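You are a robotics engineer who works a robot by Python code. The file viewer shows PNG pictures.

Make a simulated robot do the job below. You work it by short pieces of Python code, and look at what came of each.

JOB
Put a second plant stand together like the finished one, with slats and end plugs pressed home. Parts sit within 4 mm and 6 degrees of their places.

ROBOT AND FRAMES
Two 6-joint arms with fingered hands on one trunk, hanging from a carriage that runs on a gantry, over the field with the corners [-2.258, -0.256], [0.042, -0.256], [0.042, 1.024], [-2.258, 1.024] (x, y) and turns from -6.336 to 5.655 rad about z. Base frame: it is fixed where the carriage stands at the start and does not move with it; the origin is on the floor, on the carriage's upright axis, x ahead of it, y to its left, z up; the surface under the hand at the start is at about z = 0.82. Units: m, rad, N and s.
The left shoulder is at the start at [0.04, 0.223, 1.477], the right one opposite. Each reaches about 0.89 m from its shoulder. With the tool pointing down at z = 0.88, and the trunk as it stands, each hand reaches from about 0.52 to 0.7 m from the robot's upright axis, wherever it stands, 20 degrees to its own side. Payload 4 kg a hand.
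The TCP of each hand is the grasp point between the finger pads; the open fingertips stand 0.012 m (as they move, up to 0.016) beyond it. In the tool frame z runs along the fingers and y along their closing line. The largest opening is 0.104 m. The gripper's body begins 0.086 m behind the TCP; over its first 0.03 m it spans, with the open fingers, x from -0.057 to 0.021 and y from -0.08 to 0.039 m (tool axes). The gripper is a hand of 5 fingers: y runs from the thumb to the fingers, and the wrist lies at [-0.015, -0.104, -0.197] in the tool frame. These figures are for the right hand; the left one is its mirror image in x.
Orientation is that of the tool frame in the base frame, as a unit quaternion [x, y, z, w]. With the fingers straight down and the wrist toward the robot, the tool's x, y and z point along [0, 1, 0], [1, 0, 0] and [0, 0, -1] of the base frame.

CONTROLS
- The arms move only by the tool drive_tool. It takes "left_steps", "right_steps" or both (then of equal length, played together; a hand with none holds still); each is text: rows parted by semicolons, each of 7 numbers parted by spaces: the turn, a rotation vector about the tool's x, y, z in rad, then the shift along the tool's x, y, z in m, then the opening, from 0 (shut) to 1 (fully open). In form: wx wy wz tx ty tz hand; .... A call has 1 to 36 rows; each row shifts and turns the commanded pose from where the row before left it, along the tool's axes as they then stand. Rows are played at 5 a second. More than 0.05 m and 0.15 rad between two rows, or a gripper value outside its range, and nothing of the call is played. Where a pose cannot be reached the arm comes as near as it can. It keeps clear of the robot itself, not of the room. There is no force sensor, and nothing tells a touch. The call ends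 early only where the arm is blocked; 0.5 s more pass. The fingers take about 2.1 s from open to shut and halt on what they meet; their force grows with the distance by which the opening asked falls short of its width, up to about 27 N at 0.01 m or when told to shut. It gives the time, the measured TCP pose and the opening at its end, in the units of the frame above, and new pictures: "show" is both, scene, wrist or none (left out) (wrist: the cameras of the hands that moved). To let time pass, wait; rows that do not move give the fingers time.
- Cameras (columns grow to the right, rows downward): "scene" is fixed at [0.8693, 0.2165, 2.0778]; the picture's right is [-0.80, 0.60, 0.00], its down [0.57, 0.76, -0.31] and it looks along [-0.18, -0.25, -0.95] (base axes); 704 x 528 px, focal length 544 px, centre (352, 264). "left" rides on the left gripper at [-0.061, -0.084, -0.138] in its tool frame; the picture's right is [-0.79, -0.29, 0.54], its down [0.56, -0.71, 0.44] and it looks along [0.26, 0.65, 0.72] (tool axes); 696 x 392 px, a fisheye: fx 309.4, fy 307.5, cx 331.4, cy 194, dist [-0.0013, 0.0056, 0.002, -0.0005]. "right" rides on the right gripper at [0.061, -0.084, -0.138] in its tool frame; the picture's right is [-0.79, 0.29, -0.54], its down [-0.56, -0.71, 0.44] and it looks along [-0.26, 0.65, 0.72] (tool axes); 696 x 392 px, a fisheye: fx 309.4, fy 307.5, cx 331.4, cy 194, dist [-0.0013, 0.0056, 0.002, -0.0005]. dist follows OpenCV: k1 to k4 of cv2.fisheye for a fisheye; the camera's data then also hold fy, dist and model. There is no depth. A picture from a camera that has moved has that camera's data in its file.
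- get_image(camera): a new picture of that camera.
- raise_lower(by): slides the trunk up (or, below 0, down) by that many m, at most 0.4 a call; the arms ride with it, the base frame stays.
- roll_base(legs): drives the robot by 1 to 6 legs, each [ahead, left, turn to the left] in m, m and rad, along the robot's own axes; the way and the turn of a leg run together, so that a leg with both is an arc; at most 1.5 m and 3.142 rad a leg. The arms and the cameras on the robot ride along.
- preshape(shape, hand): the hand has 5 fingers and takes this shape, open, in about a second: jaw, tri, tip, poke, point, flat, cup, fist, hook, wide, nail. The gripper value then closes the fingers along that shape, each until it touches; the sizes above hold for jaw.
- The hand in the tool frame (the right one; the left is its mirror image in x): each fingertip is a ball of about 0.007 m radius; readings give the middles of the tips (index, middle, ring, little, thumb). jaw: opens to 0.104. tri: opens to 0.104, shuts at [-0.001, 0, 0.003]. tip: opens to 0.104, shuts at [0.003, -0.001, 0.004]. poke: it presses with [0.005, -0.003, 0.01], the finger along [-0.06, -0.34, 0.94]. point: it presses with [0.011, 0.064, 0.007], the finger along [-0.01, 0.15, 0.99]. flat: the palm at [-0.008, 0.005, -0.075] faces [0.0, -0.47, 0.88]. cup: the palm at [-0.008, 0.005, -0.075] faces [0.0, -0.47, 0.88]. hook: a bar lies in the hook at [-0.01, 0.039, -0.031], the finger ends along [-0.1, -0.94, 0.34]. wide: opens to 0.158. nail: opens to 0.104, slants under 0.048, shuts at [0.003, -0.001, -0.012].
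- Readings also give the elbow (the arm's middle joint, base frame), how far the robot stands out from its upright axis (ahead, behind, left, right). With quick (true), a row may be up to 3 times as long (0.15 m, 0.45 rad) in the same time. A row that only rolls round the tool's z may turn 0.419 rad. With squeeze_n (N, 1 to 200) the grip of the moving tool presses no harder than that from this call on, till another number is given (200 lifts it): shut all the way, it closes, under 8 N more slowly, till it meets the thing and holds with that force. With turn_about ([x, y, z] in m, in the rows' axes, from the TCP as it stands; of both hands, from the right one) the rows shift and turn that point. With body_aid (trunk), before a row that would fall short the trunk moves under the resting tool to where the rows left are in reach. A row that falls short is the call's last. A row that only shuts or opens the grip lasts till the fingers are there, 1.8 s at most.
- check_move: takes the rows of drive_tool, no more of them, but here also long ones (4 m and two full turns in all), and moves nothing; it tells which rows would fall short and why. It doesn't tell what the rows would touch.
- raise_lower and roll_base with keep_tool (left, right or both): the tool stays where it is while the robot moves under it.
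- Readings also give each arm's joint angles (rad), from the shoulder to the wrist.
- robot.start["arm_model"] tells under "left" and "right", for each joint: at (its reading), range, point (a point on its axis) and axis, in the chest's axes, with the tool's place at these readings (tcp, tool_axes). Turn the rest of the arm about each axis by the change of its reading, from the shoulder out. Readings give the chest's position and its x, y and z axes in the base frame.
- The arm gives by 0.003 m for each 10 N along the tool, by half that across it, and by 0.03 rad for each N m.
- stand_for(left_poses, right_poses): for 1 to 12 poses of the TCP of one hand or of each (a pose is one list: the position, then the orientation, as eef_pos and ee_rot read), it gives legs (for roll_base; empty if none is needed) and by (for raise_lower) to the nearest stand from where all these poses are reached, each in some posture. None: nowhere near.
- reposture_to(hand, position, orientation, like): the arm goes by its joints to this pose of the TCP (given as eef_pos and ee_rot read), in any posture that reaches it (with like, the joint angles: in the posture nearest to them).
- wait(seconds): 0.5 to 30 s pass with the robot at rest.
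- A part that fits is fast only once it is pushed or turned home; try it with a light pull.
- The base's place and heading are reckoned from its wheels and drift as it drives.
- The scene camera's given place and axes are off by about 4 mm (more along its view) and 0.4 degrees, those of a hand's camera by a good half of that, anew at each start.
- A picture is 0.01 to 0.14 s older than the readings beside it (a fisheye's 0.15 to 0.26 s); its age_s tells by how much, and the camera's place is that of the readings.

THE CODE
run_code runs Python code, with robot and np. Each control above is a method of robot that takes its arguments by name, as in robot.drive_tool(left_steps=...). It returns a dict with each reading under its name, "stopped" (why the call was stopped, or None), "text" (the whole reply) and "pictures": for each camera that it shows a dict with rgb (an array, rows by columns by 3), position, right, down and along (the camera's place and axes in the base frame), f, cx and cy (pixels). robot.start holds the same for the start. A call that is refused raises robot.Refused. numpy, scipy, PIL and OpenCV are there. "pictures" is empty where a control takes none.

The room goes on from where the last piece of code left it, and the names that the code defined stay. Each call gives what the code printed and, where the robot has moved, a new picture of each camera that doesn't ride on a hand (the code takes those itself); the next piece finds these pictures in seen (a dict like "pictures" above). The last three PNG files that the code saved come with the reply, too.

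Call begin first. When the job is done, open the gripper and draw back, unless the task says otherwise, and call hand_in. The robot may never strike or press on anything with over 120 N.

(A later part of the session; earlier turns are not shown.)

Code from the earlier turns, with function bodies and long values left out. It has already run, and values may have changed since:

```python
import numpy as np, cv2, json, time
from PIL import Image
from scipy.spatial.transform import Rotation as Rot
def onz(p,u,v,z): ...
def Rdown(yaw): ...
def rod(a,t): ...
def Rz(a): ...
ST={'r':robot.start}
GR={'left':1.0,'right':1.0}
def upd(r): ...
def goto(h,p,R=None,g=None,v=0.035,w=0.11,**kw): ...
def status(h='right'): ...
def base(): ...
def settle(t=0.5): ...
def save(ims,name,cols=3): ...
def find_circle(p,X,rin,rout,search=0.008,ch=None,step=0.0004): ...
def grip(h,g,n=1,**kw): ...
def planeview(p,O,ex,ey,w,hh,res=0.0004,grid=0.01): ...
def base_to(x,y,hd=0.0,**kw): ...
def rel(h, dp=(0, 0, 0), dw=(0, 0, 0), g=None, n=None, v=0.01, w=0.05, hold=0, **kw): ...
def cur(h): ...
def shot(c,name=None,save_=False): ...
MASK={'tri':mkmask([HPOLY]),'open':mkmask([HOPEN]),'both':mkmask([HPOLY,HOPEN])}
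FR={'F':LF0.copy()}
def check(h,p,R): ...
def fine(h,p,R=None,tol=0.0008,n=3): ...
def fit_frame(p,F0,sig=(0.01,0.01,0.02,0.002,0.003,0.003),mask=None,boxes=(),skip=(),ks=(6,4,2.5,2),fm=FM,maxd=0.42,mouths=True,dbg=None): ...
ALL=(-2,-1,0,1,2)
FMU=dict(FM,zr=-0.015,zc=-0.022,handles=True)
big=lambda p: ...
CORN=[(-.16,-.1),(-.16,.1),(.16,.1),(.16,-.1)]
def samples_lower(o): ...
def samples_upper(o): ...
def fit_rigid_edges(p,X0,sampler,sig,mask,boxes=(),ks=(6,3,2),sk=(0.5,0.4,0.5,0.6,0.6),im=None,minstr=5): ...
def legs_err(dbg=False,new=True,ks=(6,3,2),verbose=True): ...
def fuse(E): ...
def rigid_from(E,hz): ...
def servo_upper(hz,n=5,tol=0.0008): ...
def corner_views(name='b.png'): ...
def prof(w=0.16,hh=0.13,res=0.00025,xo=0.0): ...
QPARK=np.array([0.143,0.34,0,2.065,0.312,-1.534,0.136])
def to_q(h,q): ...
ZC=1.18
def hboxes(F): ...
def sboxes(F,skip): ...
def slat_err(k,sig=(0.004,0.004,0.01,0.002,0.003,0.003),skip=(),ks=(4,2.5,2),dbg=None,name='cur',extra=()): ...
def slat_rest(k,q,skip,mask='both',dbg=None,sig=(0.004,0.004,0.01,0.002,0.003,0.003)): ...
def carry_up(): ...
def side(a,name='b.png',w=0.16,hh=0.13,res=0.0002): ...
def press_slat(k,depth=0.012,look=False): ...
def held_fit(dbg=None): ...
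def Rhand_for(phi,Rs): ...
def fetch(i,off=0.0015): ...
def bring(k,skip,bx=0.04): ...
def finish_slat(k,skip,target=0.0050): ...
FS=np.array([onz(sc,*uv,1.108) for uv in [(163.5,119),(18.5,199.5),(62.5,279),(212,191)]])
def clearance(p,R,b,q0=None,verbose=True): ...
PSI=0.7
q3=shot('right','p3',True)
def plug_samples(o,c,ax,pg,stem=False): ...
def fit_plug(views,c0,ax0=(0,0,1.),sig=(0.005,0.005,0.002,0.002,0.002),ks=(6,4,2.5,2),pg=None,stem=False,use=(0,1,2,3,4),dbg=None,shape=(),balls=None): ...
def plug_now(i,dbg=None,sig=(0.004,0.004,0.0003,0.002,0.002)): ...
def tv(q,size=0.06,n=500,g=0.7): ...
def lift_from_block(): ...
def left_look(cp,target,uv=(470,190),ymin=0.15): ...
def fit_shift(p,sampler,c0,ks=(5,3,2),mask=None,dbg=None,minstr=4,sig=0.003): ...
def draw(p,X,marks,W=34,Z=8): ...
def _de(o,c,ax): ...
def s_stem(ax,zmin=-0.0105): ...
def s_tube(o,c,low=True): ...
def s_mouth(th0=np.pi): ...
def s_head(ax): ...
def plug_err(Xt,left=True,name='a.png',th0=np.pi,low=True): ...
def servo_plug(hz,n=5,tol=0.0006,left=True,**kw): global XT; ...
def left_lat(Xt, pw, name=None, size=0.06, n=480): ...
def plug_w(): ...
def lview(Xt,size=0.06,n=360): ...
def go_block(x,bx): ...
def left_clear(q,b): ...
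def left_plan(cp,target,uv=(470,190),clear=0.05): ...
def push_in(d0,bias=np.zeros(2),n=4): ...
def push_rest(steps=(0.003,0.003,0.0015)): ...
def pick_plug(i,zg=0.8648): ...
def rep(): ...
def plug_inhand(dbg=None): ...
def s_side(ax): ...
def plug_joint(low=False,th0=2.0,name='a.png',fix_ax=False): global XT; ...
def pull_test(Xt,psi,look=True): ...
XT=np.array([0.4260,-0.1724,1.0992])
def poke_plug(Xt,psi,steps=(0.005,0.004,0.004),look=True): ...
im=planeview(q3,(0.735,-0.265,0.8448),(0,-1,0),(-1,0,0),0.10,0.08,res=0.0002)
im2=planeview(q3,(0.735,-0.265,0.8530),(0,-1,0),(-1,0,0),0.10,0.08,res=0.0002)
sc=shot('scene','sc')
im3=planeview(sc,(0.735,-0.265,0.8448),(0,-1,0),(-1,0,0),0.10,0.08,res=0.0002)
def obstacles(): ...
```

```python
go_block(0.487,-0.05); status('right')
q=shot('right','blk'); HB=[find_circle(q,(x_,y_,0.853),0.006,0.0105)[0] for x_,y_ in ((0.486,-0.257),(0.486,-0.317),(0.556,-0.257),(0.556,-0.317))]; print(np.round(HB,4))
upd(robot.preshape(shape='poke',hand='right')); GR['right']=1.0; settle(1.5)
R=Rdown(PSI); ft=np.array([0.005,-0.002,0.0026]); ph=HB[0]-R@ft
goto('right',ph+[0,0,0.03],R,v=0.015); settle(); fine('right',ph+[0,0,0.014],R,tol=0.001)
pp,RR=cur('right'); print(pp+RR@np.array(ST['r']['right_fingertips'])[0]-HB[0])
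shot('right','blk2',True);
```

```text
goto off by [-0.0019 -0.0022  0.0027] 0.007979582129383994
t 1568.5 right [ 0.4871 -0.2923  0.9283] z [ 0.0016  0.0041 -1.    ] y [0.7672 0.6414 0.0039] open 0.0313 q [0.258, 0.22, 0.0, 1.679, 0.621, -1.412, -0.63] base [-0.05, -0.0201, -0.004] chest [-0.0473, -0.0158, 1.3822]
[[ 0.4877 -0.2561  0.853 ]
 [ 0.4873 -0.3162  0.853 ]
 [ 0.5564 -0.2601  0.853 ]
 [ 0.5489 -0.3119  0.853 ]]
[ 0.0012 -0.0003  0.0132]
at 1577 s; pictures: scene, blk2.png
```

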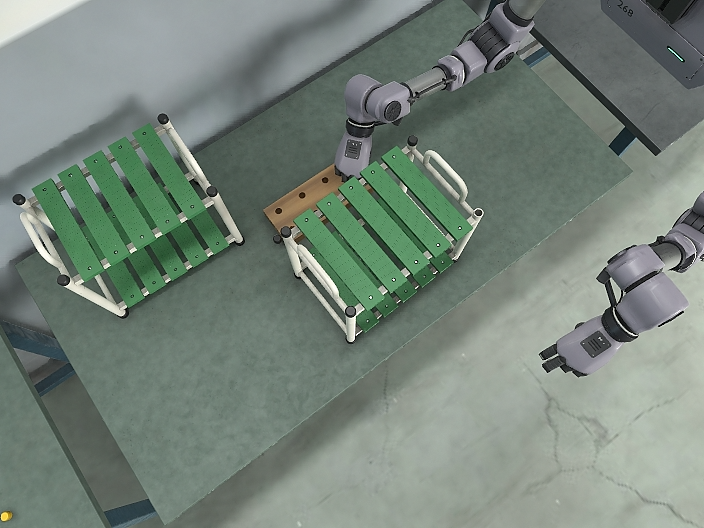

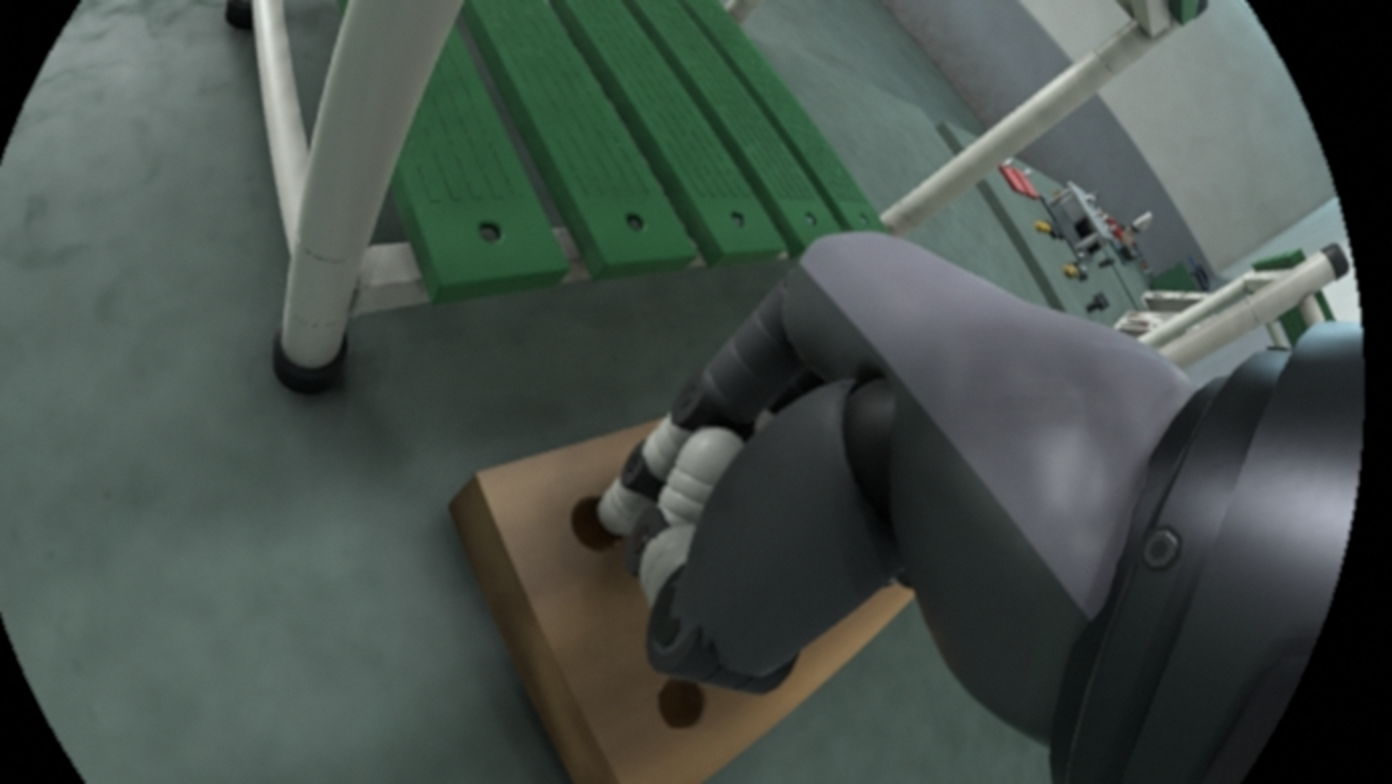

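```python
def blk_rep():
    q=shot('right','blk2'); h2=find_circle(q,HB[1],0.006,0.0105)[0]; HB[1]=h2; pp,RR=cur('right'); f=np.array(ST['r']['right_fingertips'])[0]
    print(' hole2',np.round(h2*1000,1),'tip',np.round((pp+RR@f-HB[0])*1000,1),'tcp',np.round((pp-ph)*1000,1),np.round(f*1000,1))
blk_rep()
rel('right',ph+[0,0,-0.001]-cur('right')[0],v=0.003); settle(); blk_rep()
for j in range(2):
    rel('right',(-0.0025,0,0),v=0.0015); settle(); blk_rep()
shot('right','blk2',True);
```

```text
hole2 [ 486.7 -317.4  853. ] tip [ 1.2 -0.3 13.2] tcp [ 0.1 -1.4 13.8] [ 5.2 -0.5  3.2]
 hole2 [ 487.6 -317.2  853. ] tip [0.8 0.1 0.5] tcp [ 0.4  0.1 -0.1] [ 4.7 -1.7  2. ]
 hole2 [ 487.6 -316.4  853. ] tip [-0.4 -0.3 -0.9] tcp [-1.9 -1.4 -0.5] [ 4.9 -0.1  3. ]
 hole2 [ 486.8 -316.9  853. ] tip [-2.2 -0.3 -1.1] tcp [-4.5 -2.2 -0.7] [4.9 1.  3. ]
at 1581 s; pictures: scene, blk2.png
```

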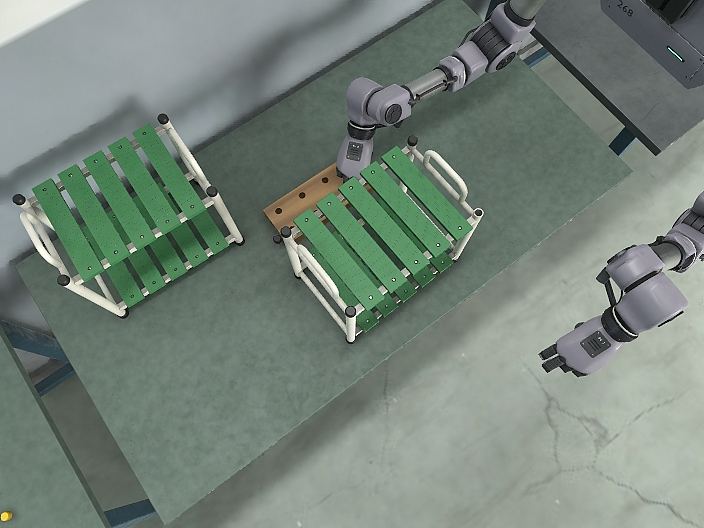

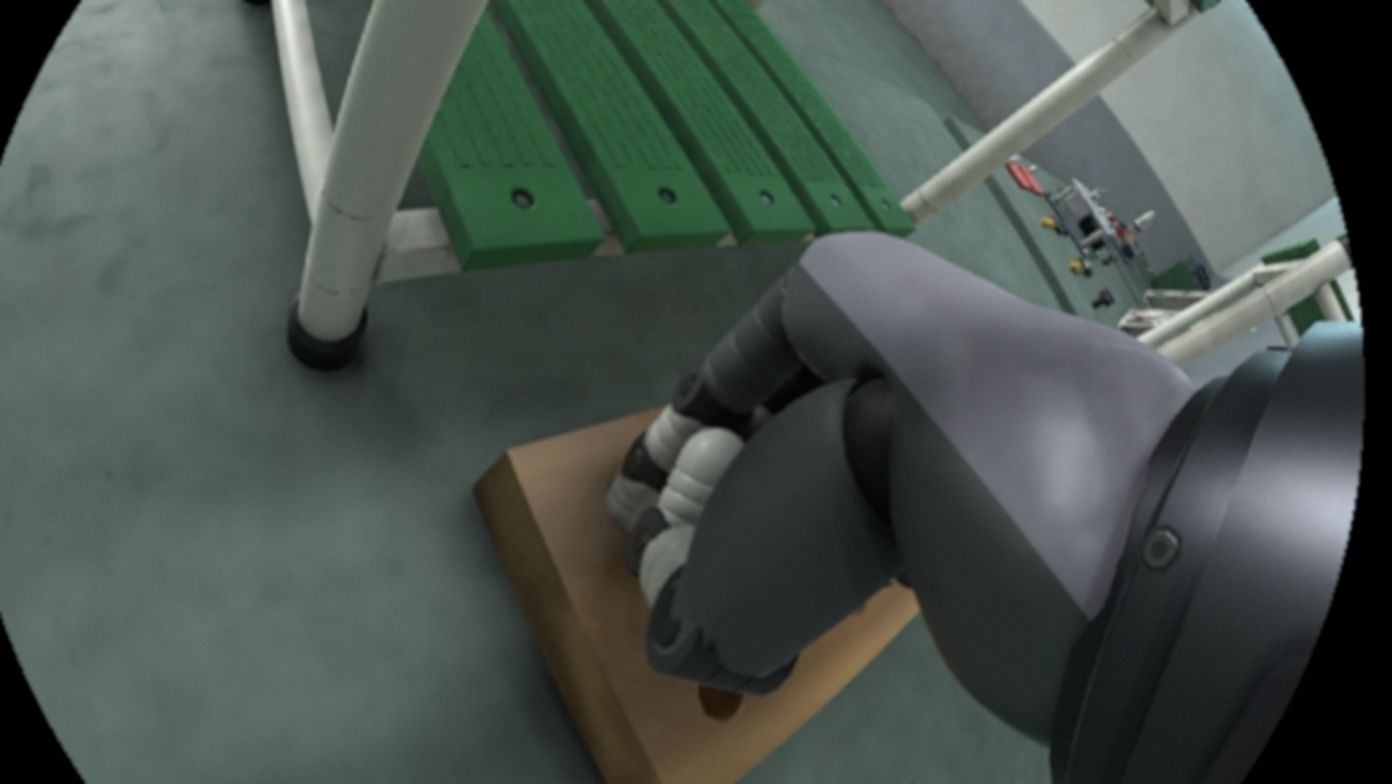

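```python
for j in range(2):
    rel('right',(-0.0025,0,0),v=0.0015); settle(); blk_rep()
shot('right','blk2',True);
```

```text
hole2 [ 487.4 -316.9  853. ] tip [-3.4 -0.2 -0.2] tcp [-5.  -1.8  0. ] [5.2 0.2 2.8]
 hole2 [ 488.3 -317.3  853. ] tip [-3.5  1.5  2. ] tcp [-6.3 -1.7  2.8] [5.7 2.2 3.3]
at 1584 s; pictures: scene, blk2.png
```

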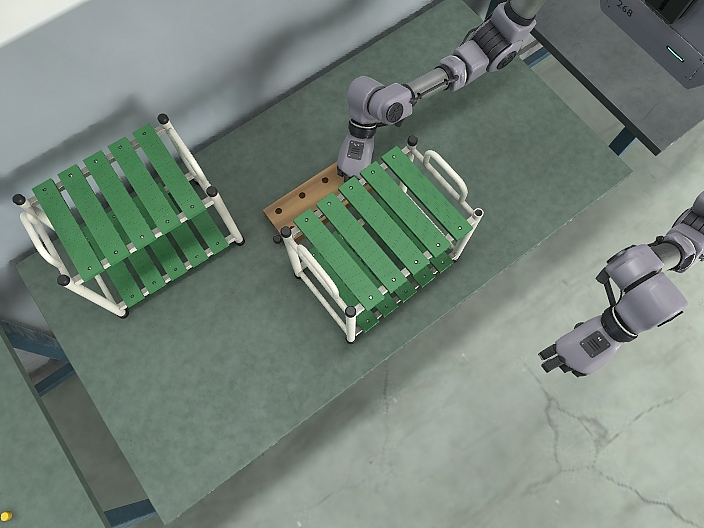

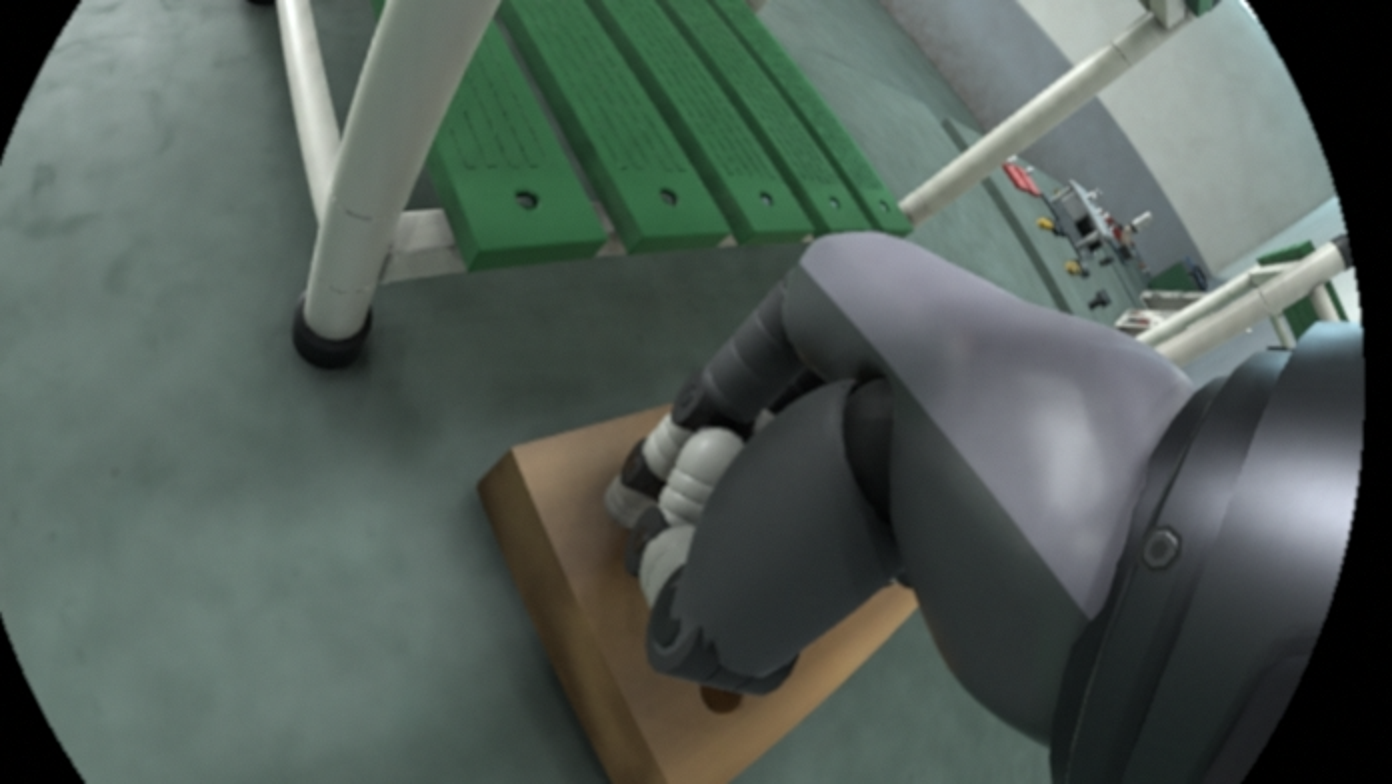

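```python
rel('right',(0.0095,0,0),v=0.003); settle(); blk_rep()
rel('right',(0,0,0.02),v=0.005); goto('right',(0.50,-0.29,0.93),Rdown(PSI),v=0.02); settle()
upd(robot.preshape(shape='tip',hand='right')); GR['right']=1.0; settle(1.0)
for g in (0.32,0.27,0.24,0.20,0.16,0.27):
    grip('right',g); settle(1.0); f=np.array(ST['r']['right_fingertips']); u=f[0]-f[4]
    print(g,ST['r']['right_opening'],np.round(f[0]*1000,1),np.round(f[4]*1000,1),'mid',np.round((f[0]+f[4])*500,1),'dist %.1f ang %.3f slope %.3f'%(np.linalg.norm(u)*1000,np.arctan2(u[0],u[1]),u[2]/u[1]),'middle',np.round(f[1]*1000,1))
```

```text
hole2 [ 486.7 -317.4  853. ] tip [ 0.5 -0.2 -1.4] tcp [ 0.2 -0.3 -1.3] [ 4.8 -1.7  2.7]
0.32 0.0317 [ 8.  23.2  4.9] [  0.  -24.8   3. ] mid [ 4.  -0.8  4. ] dist 48.7 ang 0.165 slope 0.040 middle [ -9.5  -3.8 -46.9]
0.27 0.0287 [ 6.5 20.3  4. ] [  0.2 -22.5   3. ] mid [ 3.4 -1.1  3.5] dist 43.3 ang 0.146 slope 0.023 middle [-10.3  -4.5 -46.6]
0.24 0.0235 [ 6.6 18.1  3.6] [  0.3 -20.8   2.7] mid [ 3.4 -1.3  3.2] dist 39.4 ang 0.161 slope 0.023 middle [ -9.9  -4.7 -47.5]
0.2 0.0206 [ 6.9 17.   3.4] [  0.1 -17.8   2.7] mid [ 3.5 -0.4  3. ] dist 35.5 ang 0.193 slope 0.020 middle [-10.4  -4.1 -46.5]
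0.16 0.0152 [ 6.4 14.8  3.9] [  0.4 -16.3   2.9] mid [ 3.4 -0.7  3.4] dist 31.7 ang 0.191 slope 0.032 middle [ -9.7  -3.9 -47.2]
0.27 0.0262 [ 6.8 20.7  4.7] [  0.1 -22.3   3.1] mid [ 3.4 -0.8  3.9] dist 43.5 ang 0.155 slope 0.037 middle [ -9.7  -3.9 -47.2]
at 1602 s; pictures: scene
```

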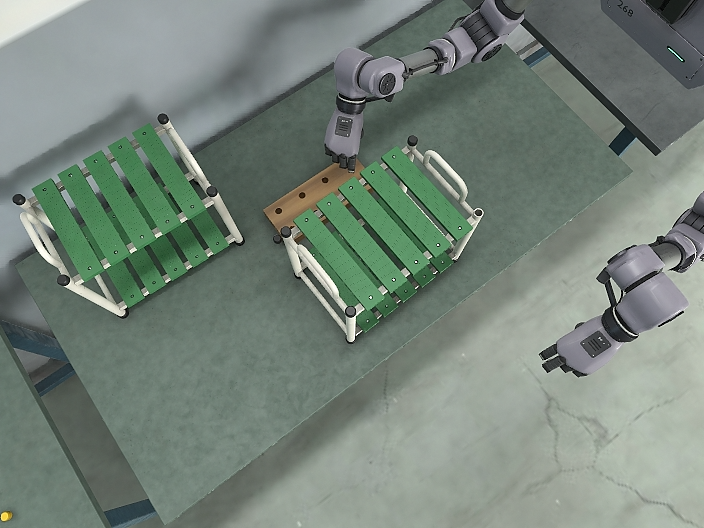

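```python
PT=np.array([0.0034,-0.0008,0.0033])
R4=rod(np.array([0,1.,0]),-np.radians(6))@Rdown(1.43); print(R4)
for b_ in [(0.04,-0.10,0.5,1.36),(0.04,-0.14,0.6,1.37),(0.04,-0.06,0.5,1.36)]:
    print(b_)
    for P_ in [(0.7405,-0.2622,0.8373),(0.7405,-0.2622,0.875),(0.697,-0.26,0.875),(0.66,-0.29,0.95),(0.66,-0.29,1.04)]:
        clearance(np.array(P_)-R4@PT,R4,b_)
```

```text
[[-0.9847  0.1396  0.1045]
 [ 0.1403  0.9901  0.    ]
 [-0.1035  0.0147 -0.9945]]
(0.04, -0.1, 0.5, 1.36)
  err 0.0000 marg 0.76 sv 0.059 q [ 0.48  0.56  0.    0.97  1.12 -1.25 -1.39] elbow [ 0.41 -0.36  1.12] [('palm', 19, 15), ('wrist', 19, 13), ('flange', 23, 15)]
  err 0.0000 marg 0.70 sv 0.071 q [ 0.43  0.61  0.    1.13  1.14 -1.3  -1.27] elbow [ 0.4  -0.38  1.12] [('wrist', 14, 13), ('palm', 19, 15), ('flange', 23, 15)]
  err 0.0000 marg 0.75 sv 0.088 q [ 0.23  0.66  0.    1.4   1.18 -1.26 -1.13] elbow [ 0.36 -0.42  1.1 ] [('mid', 37, 0), ('palm2', 44, 7), ('idx', 44, 0)]
  err 0.0000 marg 0.78 sv 0.068 q [-0.01  0.98  0.    1.73  1.42 -1.13 -0.91] elbow [ 0.34 -0.51  1.17] [('elbow', 36, 20), ('fore', 54, 20), ('palm2', 65, 2)]
  err 0.0000 marg 0.64 sv 0.036 q [-0.05  1.27  0.    1.87  1.63 -1.04 -0.77] elbow [ 0.36 -0.55  1.26] [('elbow', -3, 20), ('fore', 15, 20), ('mid', 55, 2)]
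(0.04, -0.14, 0.6, 1.37)
  err 0.0000 marg 0.84 sv 0.068 q [ 0.34  0.62  0.    1.08  1.18 -1.16 -1.29] elbow [ 0.41 -0.4   1.12] [('palm', 19, 15), ('wrist', 19, 13), ('flange', 23, 15)]
  err 0.0000 marg 0.80 sv 0.077 q [ 0.29  0.68  0.    1.24  1.19 -1.2  -1.17] elbow [ 0.41 -0.42  1.12] [('wrist', 14, 13), ('palm', 19, 15), ('flange', 23, 15)]
  err 0.0000 marg 0.88 sv 0.089 q [ 0.1   0.73  0.    1.48  1.22 -1.13 -1.03] elbow [ 0.37 -0.46  1.12] [('mid', 37, 0), ('palm2', 44, 7), ('idx', 44, 0)]
  err 0.0000 marg 0.70 sv 0.055 q [-0.21  1.12  0.    1.81  1.46 -0.89 -0.8 ] elbow [ 0.37 -0.56  1.22] [('elbow', -8, 20), ('fore', 10, 20), ('palm2', 65, 2)]
  err 0.0099 marg 0.62 sv 0.000 q [-0.42  1.68  0.    1.9   1.97 -0.56 -0.81] elbow [ 0.43 -0.56  1.39] [('elbow', -9, 20), ('fore', 9, 20), ('mid', 55, 2)]
(0.04, -0.06, 0.5, 1.36)
  err 0.0000 marg 0.75 sv 0.051 q [ 0.48  0.63  0.    0.9   1.19 -1.26 -1.47] elbow [ 0.41 -0.34  1.13] [('palm', 19, 15), ('wrist', 19, 13), ('flange', 23, 15)]
  err 0.0000 marg 0.70 sv 0.064 q [ 0.42  0.68  0.    1.08  1.22 -1.3  -1.34] elbow [ 0.41 -0.36  1.13] [('wrist', 14, 13), ('palm', 19, 15), ('flange', 23, 15)]
  err 0.0000 marg 0.78 sv 0.080 q [ 0.19  0.75  0.    1.36  1.29 -1.23 -1.2 ] elbow [ 0.36 -0.41  1.12] [('mid', 37, 0), ('palm2', 44, 7), ('idx', 44, 0)]
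  err 0.0000 marg 0.83 sv 0.056 q [-0.1   1.12  0.    1.69  1.59 -1.03 -1.01] elbow [ 0.34 -0.5   1.21] [('elbow', 49, 20), ('palm2', 65, 2), ('fore', 67, 20)]
  err 0.0000 marg 0.69 sv 0.002 q [-0.38  1.7   0.    1.78  2.18 -0.67 -1.09] elbow [ 0.38 -0.52  1.39] [('elbow', 35, 20), ('fore', 53, 20), ('mid', 55, 2)]
at 1602 s; pictures: none, as the robot has not moved
```

```python
from scipy.spatial.transform import Slerp
def path_check(W,b_,n=5):
    q=None
    for (p0,R0),(p1,R1) in zip(W[:-1],W[1:]):
        sl=Slerp([0,1],Rot.from_matrix([R0,R1])); m=9
        for t in np.linspace(0,1,n):
            q,err,marg,d=clearance(np.array(p0)*(1-t)+np.array(p1)*t,sl(t).as_matrix(),b_,q,verbose=(t==1)); m=min(m,d)
        print('   min clearance %.3f'%m)
W4=[((0.67,-0.28,1.04),Rdown(0.7)),((0.68,-0.28,0.89),Rdown(0.7)),(np.array((0.70,-0.262,0.878))-R4@PT,R4),(np.array((0.7405,-0.2622,0.872))-R4@PT,R4),(np.array((0.7405,-0.2622,0.8373))-R4@PT,R4)]
for b_ in [(0.042,-0.08,0.42,1.355),(0.042,-0.09,0.47,1.36)]:
    print(b_); path_check(W4,b_)
```

```text
(0.042, -0.08, 0.42, 1.355)
  err 0.0000 marg 0.86 sv 0.105 q [ 0.07  0.62  0.    1.66  0.78 -1.09 -0.26] elbow [ 0.3  -0.43  1.08] [('palm2', 68, 15), ('little', 69, 15), ('idx', 73, 0)]
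   min clearance 0.047
  err 0.0000 marg 0.66 sv 0.087 q [ 0.35  0.58  0.    1.32  1.12 -1.35 -1.21] elbow [ 0.36 -0.39  1.1 ] [('mid', 40, 0), ('palm2', 45, 7), ('idx', 48, 0)]
   min clearance 0.040
  err 0.0000 marg 0.65 sv 0.065 q [ 0.55  0.53  0.    1.02  1.06 -1.36 -1.36] elbow [ 0.4  -0.35  1.12] [('wrist', 14, 13), ('palm', 19, 15), ('flange', 23, 15)]
   min clearance 0.014
  err 0.0000 marg 0.71 sv 0.050 q [ 0.6   0.49  0.    0.85  1.05 -1.29 -1.48] elbow [ 0.41 -0.34  1.12] [('palm', 19, 15), ('wrist', 19, 13), ('flange', 23, 15)]
   min clearance 0.014
(0.042, -0.09, 0.47, 1.36)
  err 0.0000 marg 0.83 sv 0.100 q [-0.    0.68  0.    1.69  0.79 -1.02 -0.18] elbow [ 0.3  -0.45  1.09] [('palm2', 68, 15), ('little', 69, 15), ('idx', 73, 0)]
   min clearance 0.012
  err 0.0000 marg 0.72 sv 0.087 q [ 0.27  0.64  0.    1.36  1.17 -1.29 -1.17] elbow [ 0.36 -0.41  1.1 ] [('mid', 40, 0), ('palm2', 45, 7), ('idx', 48, 0)]
   min clearance 0.040
  err 0.0000 marg 0.69 sv 0.069 q [ 0.47  0.58  0.    1.09  1.11 -1.32 -1.32] elbow [ 0.4  -0.37  1.12] [('wrist', 14, 13), ('palm', 19, 15), ('flange', 23, 15)]
   min clearance 0.014
  err 0.0000 marg 0.74 sv 0.056 q [ 0.52  0.54  0.    0.92  1.1  -1.27 -1.43] elbow [ 0.41 -0.35  1.12] [('palm', 19, 15), ('wrist', 19, 13), ('flange', 23, 15)]
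   min clearance 0.014
at 1602 s; pictures: none, as the robot has not moved
```

```python
goto('right',(0.50,-0.29,1.06),Rdown(PSI),v=0.03); upd(robot.raise_lower(by=1.50-base()[3])); settle(); status('right')
base_to(0.04,-0.08,0.42); settle(); print(base()); status('right'); status('left')
print(check('right',(0.67,-0.28,ZC),Rdown(PSI)))
goto('right',(0.67,-0.28,ZC),Rdown(PSI)); settle(); print(ST['r']['right_elbow'])
q=shot('right','cur'); x,info=fit_frame(q,FR['F'],sig=(0.02,0.02,0.04,0.003,0.003,0.003),mask=MASK['both'],boxes=sboxes(FR['F'],ALL)+hboxes(FR['F']),skip=ALL,fm=FMU,mouths=False,ks=(10,6,3,2),dbg='a.png'); print(x,info)
```

```text
t 1606.1 right [ 0.4983 -0.29    1.1793] z [ 0.0068  0.0036 -1.    ] y [0.7619 0.6477 0.0076] open 0.0262 q [0.428, 0.265, 0.0, 1.88, 0.677, -1.721, -0.443] base [-0.05, -0.0201, -0.004] chest [-0.0482, -0.016, 1.4984]
(0.0395, -0.079, np.float64(0.42925094262122104), 1.4995)
t 1609.3 right [ 0.6505 -0.0996  1.1804] z [ 0.0047  0.0062 -1.    ] y [0.4216 0.9068 0.0076] open 0.0262 q [0.428, 0.265, 0.0, 1.88, 0.677, -1.721, -0.443] base [0.0431, -0.0842, 0.432] chest [0.0395, -0.079, 1.4995]
t 1609.3 left [0.3492 0.4378 1.1439] z [ 0.0018  0.0016 -1.    ] y [0.9212 0.3892 0.0023] open 0.0357 q [0.145, 0.337, 0.0, 2.065, 0.311, -1.536, 0.133] base [0.0431, -0.0842, 0.432] chest [0.0395, -0.079, 1.4995]
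every row is in reach
goto off by [-0.0016 -0.0013 -0.0026] 0.002344470417189472
[0.3225, -0.5096, 1.3087]
[ 0.583  -0.0667  0.0335  1.098  -0.0003 -0.0001] {'n': [0, 9, 0, 32, 2], 'med': [None, -0.15, None, -0.23, 0.5], 'mad': 0.24, 'sd': array([0.0004, 0.0005, 0.0038, 0.0007, 0.0024, 0.0028])}
at 1612 s; pictures: scene, a.png
```

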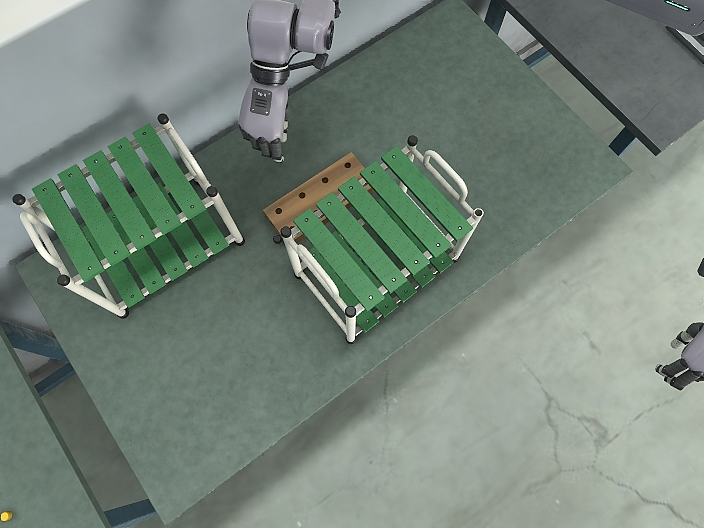

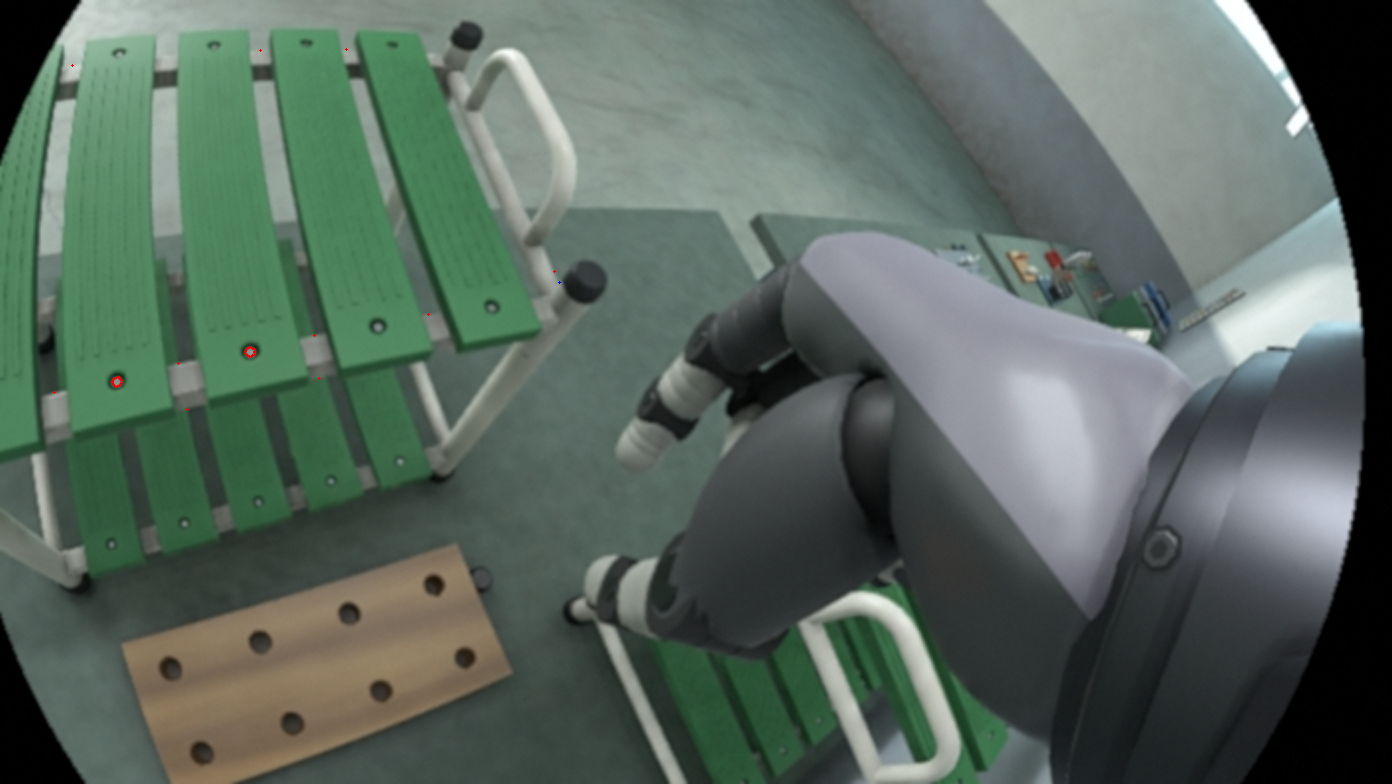

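```python
print('foot',onz(q,577/2,612/2,0.828),'handle',onz(q,905/2,640/2,1.135),onz(q,935/2,700/2,1.135))
upd(robot.raise_lower(by=1.355-base()[3])); settle()
goto('right',W4[1][0],W4[1][1],v=0.02); settle(); qa=shot('right','f1')
print(check('right',W4[2][0],R4))
goto('right',W4[2][0],R4,v=0.01,w=0.07); settle(); status('right'); qb=shot('right','f2',True)
sc=shot('scene','sc'); Image.fromarray(cv2.resize(sc['rgb'][40:280,140:380],None,fx=4,fy=4,interpolation=cv2.INTER_CUBIC)).save('a.png')
```

```text
foot [ 0.8134 -0.32    0.828 ] handle [ 0.8094 -0.3894  1.135 ] [ 0.8126 -0.4285  1.135 ]
goto off by [-0.0018  0.0015 -0.0021] 0.003749355604207953
every row is in reach
goto off by [ 0.001  -0.0028  0.0019] 0.004627681566390418
t 1620.5 right [ 0.7041 -0.2645  0.8835] z [ 0.1062 -0.0039 -0.9943] y [0.1418 0.9898 0.0113] open 0.0262 q [0.339, 0.599, 0.0, 1.321, 1.129, -1.342, -1.204] base [0.0431, -0.0842, 0.432] chest [0.0406, -0.0809, 1.3564]
at 1621 s; pictures: scene, f2.png, a.png
```

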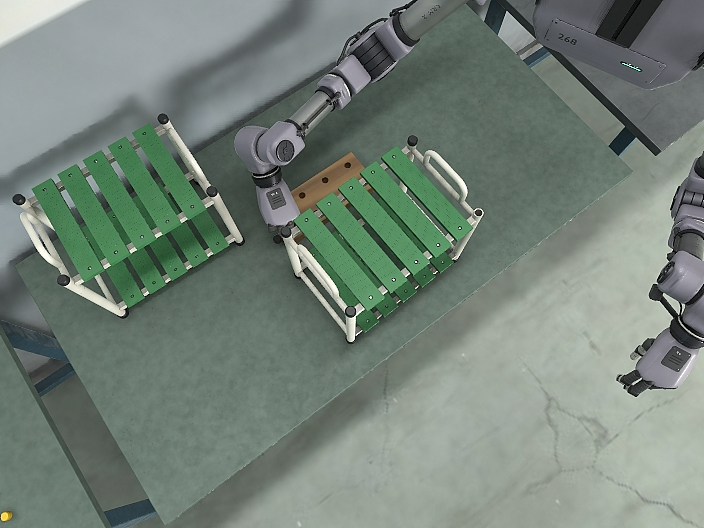

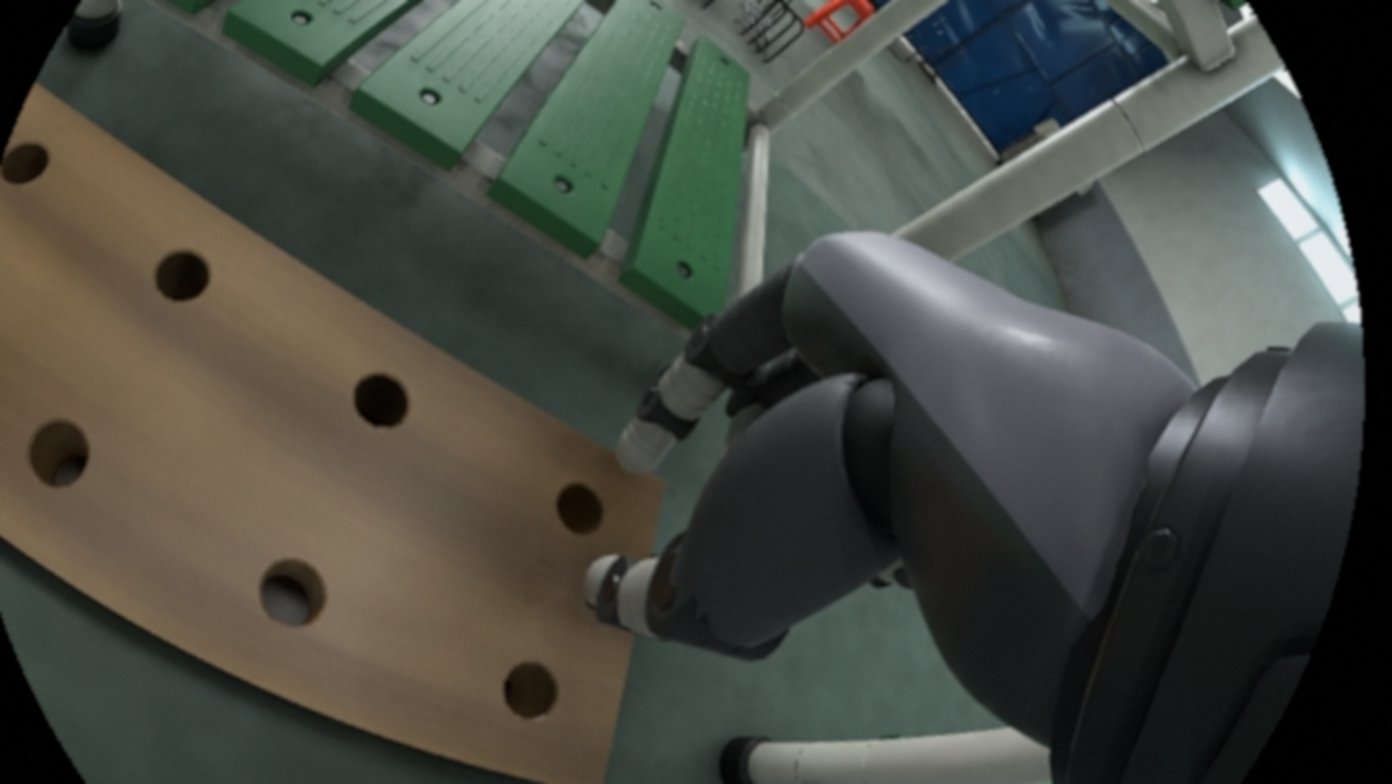

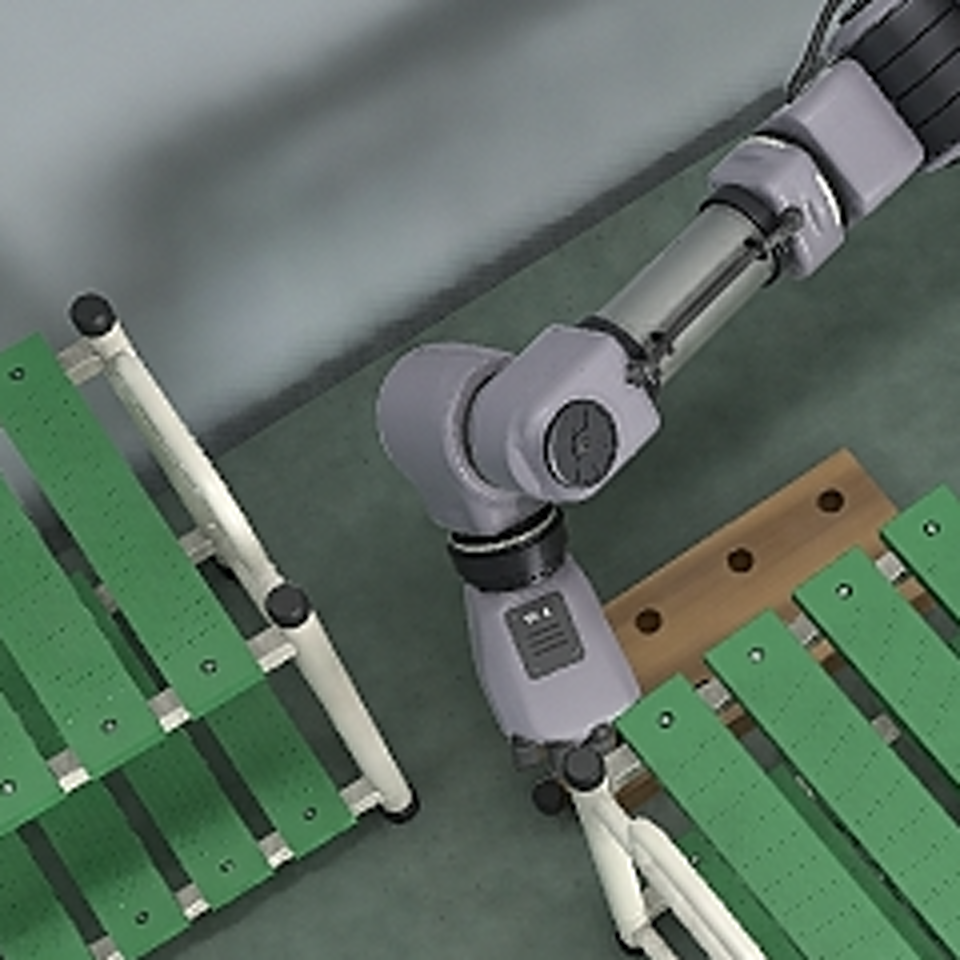

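```python
R4=rod(np.array([0,1.,0]),-np.radians(2.5))@Rdown(1.43)
p=np.array((0.7400,-0.2622,0.872))-R4@PT
print(check('right',p,R4)); goto('right',p,R4,v=0.008); settle(); fine('right',p,R4,tol=0.001); status('right')
def look4(name='a.png',zt=0.8440):
    q=shot('right','f3'); pp,RR=cur('right'); f=np.array(ST['r']['right_fingertips'])
    ims=[planeview(q,(0.735,-0.265,z),(0,-1,0),(-1,0,0),0.08,0.08,res=0.00015) for z in (zt,0.853)]
    ims=[(255*(im/255.)**0.6).astype(np.uint8) for im in ims]
    print('index',np.round(pp+RR@f[0],4),'thumb',np.round(pp+RR@f[4],4),'holes',[np.round(find_circle(q,(x_,y_,0.853),0.006,0.0105)[0],4) for x_,y_ in ((0.697,-0.256),(0.697,-0.316))])
    sc=shot('scene','sc'); ims.append(cv2.resize(sc['rgb'][110:270,170:330],(ims[0].shape[1],ims[0].shape[0]),interpolation=cv2.INTER_CUBIC))
    save(ims,name,3); return q
q=look4(); Image.fromarray(big(q)).save('b.png')
```

```text
every row is in reach
t 1625.5 right [ 0.7434 -0.2618  0.8758] z [ 0.0479 -0.0022 -0.9989] y [0.1414 0.9899 0.0046] open 0.0262 q [0.604, 0.524, 0.0, 0.929, 1.047, -1.396, -1.367] base [0.0431, -0.0842, 0.432] chest [0.0406, -0.0809, 1.3564]
index [ 0.7398 -0.2403  0.8709] thumb [ 0.7403 -0.2838  0.8726] holes [array([ 0.6986, -0.2561,  0.853 ]), array([ 0.6984, -0.3163,  0.853 ])]
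at 1625 s; pictures: scene, a.png, b.png
```

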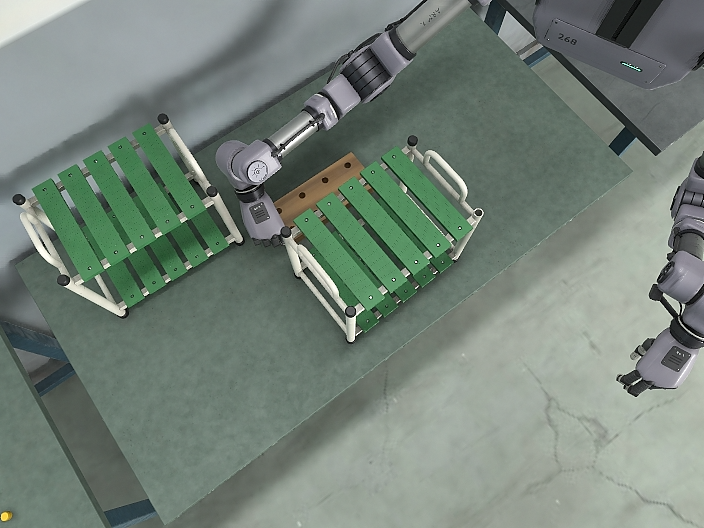

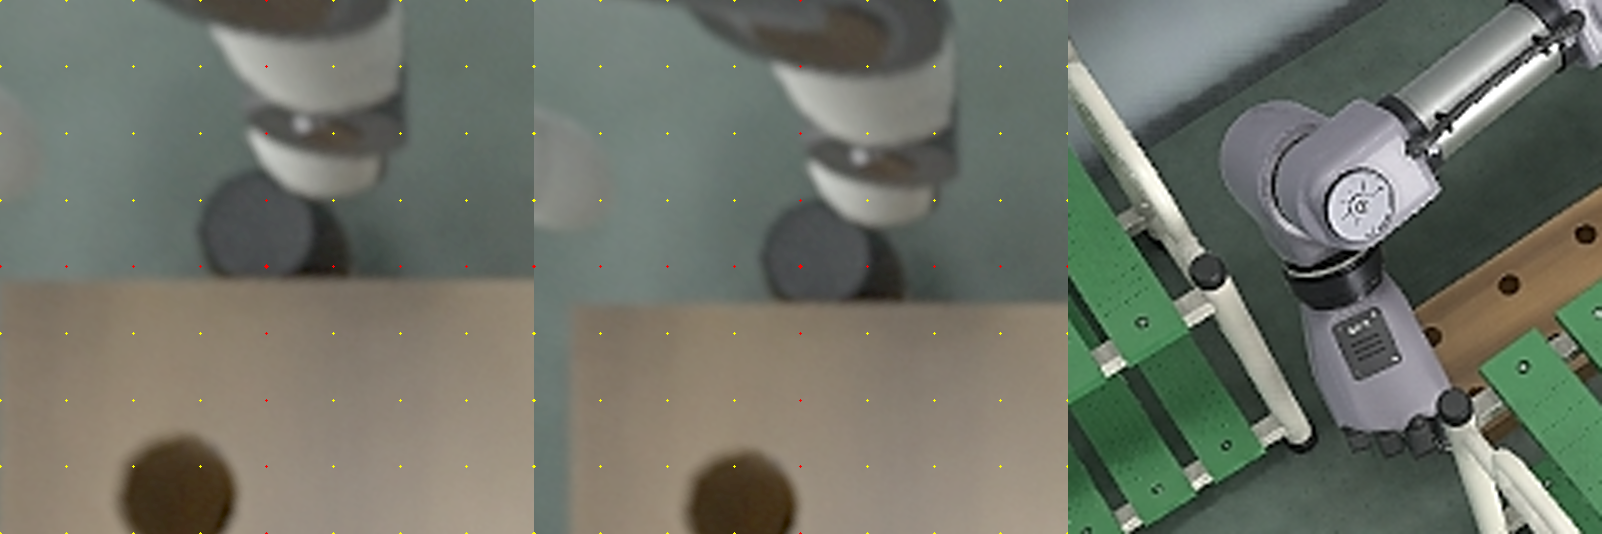

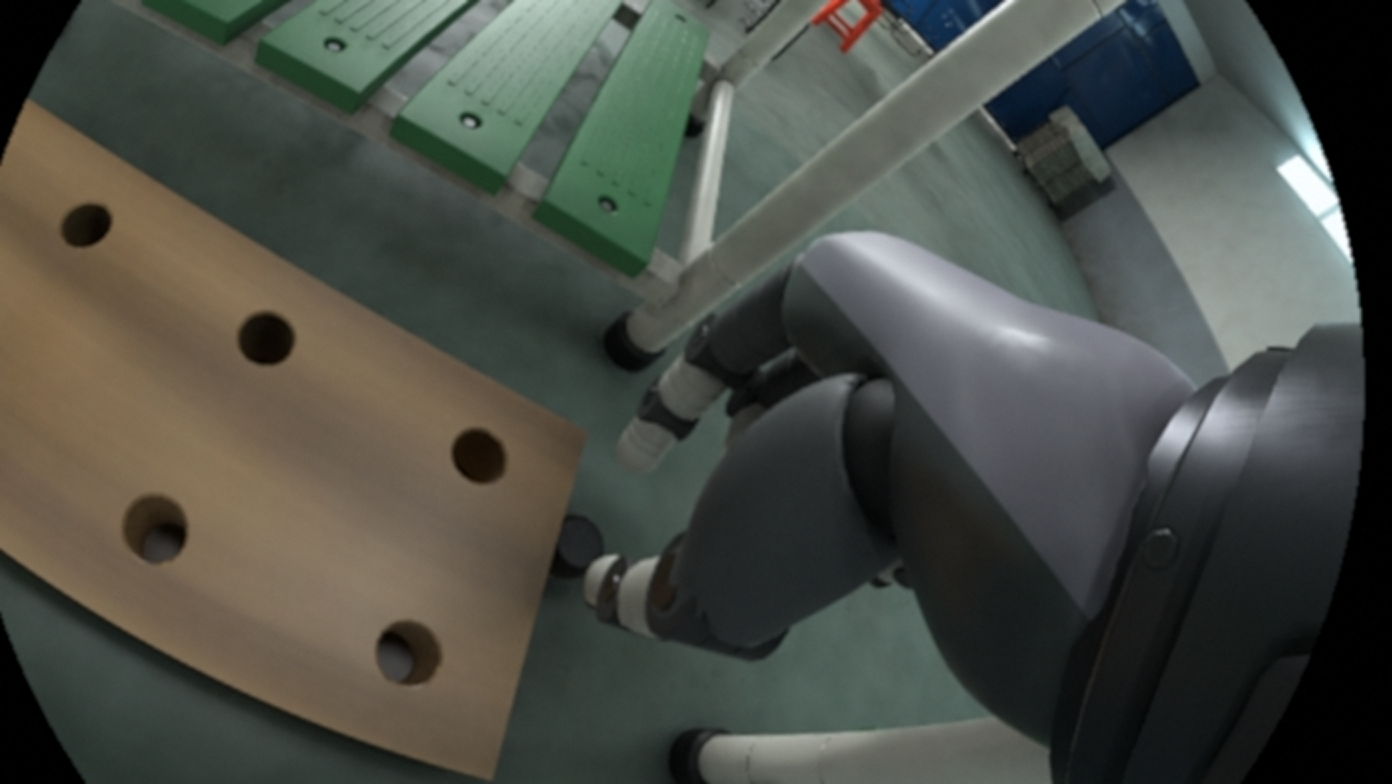

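```python
C4=np.array([0.7412,-0.2637])
def pinch_c():
    pp,RR=cur('right'); f=np.array(ST['r']['right_fingertips']); return pp+RR@(f[0]+f[4])/2
def pv(zt=0.8448):
    q=shot('right','f3'); im=planeview(q,(0.74,-0.2637,zt),(0,-1,0),(-1,0,0),0.07,0.06,res=0.00015); return (255*(im/255.)**0.6).astype(np.uint8)
T=[]
for z in (0.860,0.851,0.844,0.8378):
    for j in range(3):
        e=np.r_[C4,z]-pinch_c()
        if np.linalg.norm(e)<0.0008: break
        rel('right',e*(1.0 if j==0 else 0.7),Rot.from_matrix(R4@cur('right')[1].T).as_rotvec()*0.5,v=0.003); settle()
    print(z,np.round((pinch_c()-np.r_[C4,z])*1000,1)); T.append(pv())
save(T,'a.png',4)
```

```text
0.86 [-0.7 -1.  -1.9]
0.851 [-0.4  0.4 -0.1]
0.844 [ 0.1 -0.3 -0.3]
0.8378 [ 0.4  0.6 -0.4]
at 1636 s; pictures: scene, a.png
```

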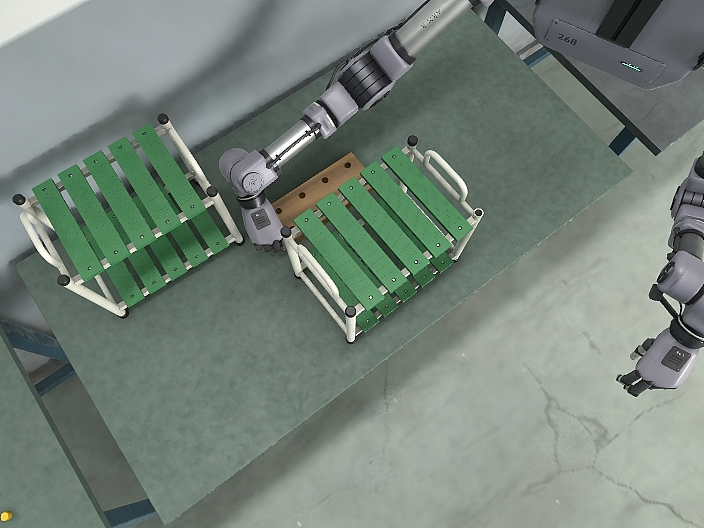

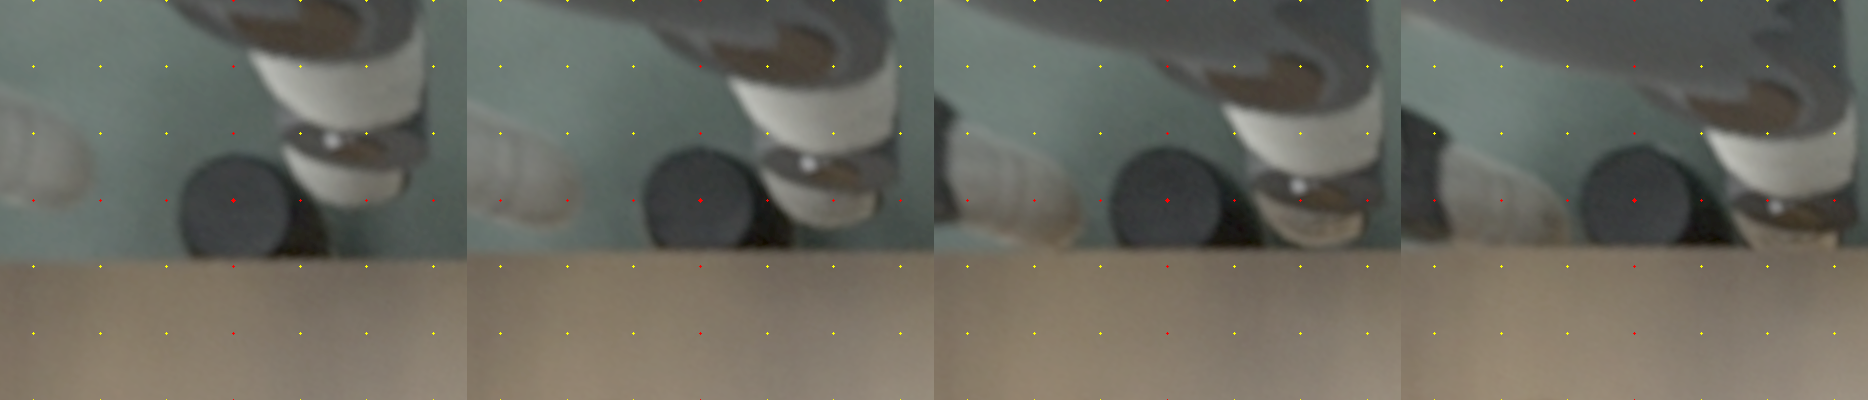

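```python
T=[]
def frep():
    f=np.array(ST['r']['right_fingertips']); print(ST['r']['right_opening'],np.round(f[0]*1000,1),np.round(f[4]*1000,1),'pinch',np.round(pinch_c(),4)); T.append(pv())
grip('right',0.215,squeeze_n=4); settle(); frep()
grip('right',0.0,squeeze_n=4,n=2); settle(1.0); frep()
grip('right',0.0,squeeze_n=7,n=2); settle(0.5); frep()
Z4=cur('right')[0][2]
rel('right',(0.0005,0,0.004),v=0.001); settle(); frep()
save(T,'a.png',4)
```

```text
0.0227 [ 7.1 18.3  3.5] [ -0.1 -19.3   2.9] pinch [ 0.7416 -0.2628  0.8381]
0.0152 [ 7.4 16.5  4. ] [ -0.1 -14.7   2.9] pinch [ 0.7417 -0.2614  0.8379]
0.0141 [ 6.8 15.2  4.4] [ -1.6 -14.6   2.7] pinch [ 0.7426 -0.2621  0.8378]
0.0141 [ 6.8 15.2  4.4] [ -1.6 -14.6   2.7] pinch [ 0.7441 -0.2619  0.8425]
at 1643 s; pictures: scene, a.png
```

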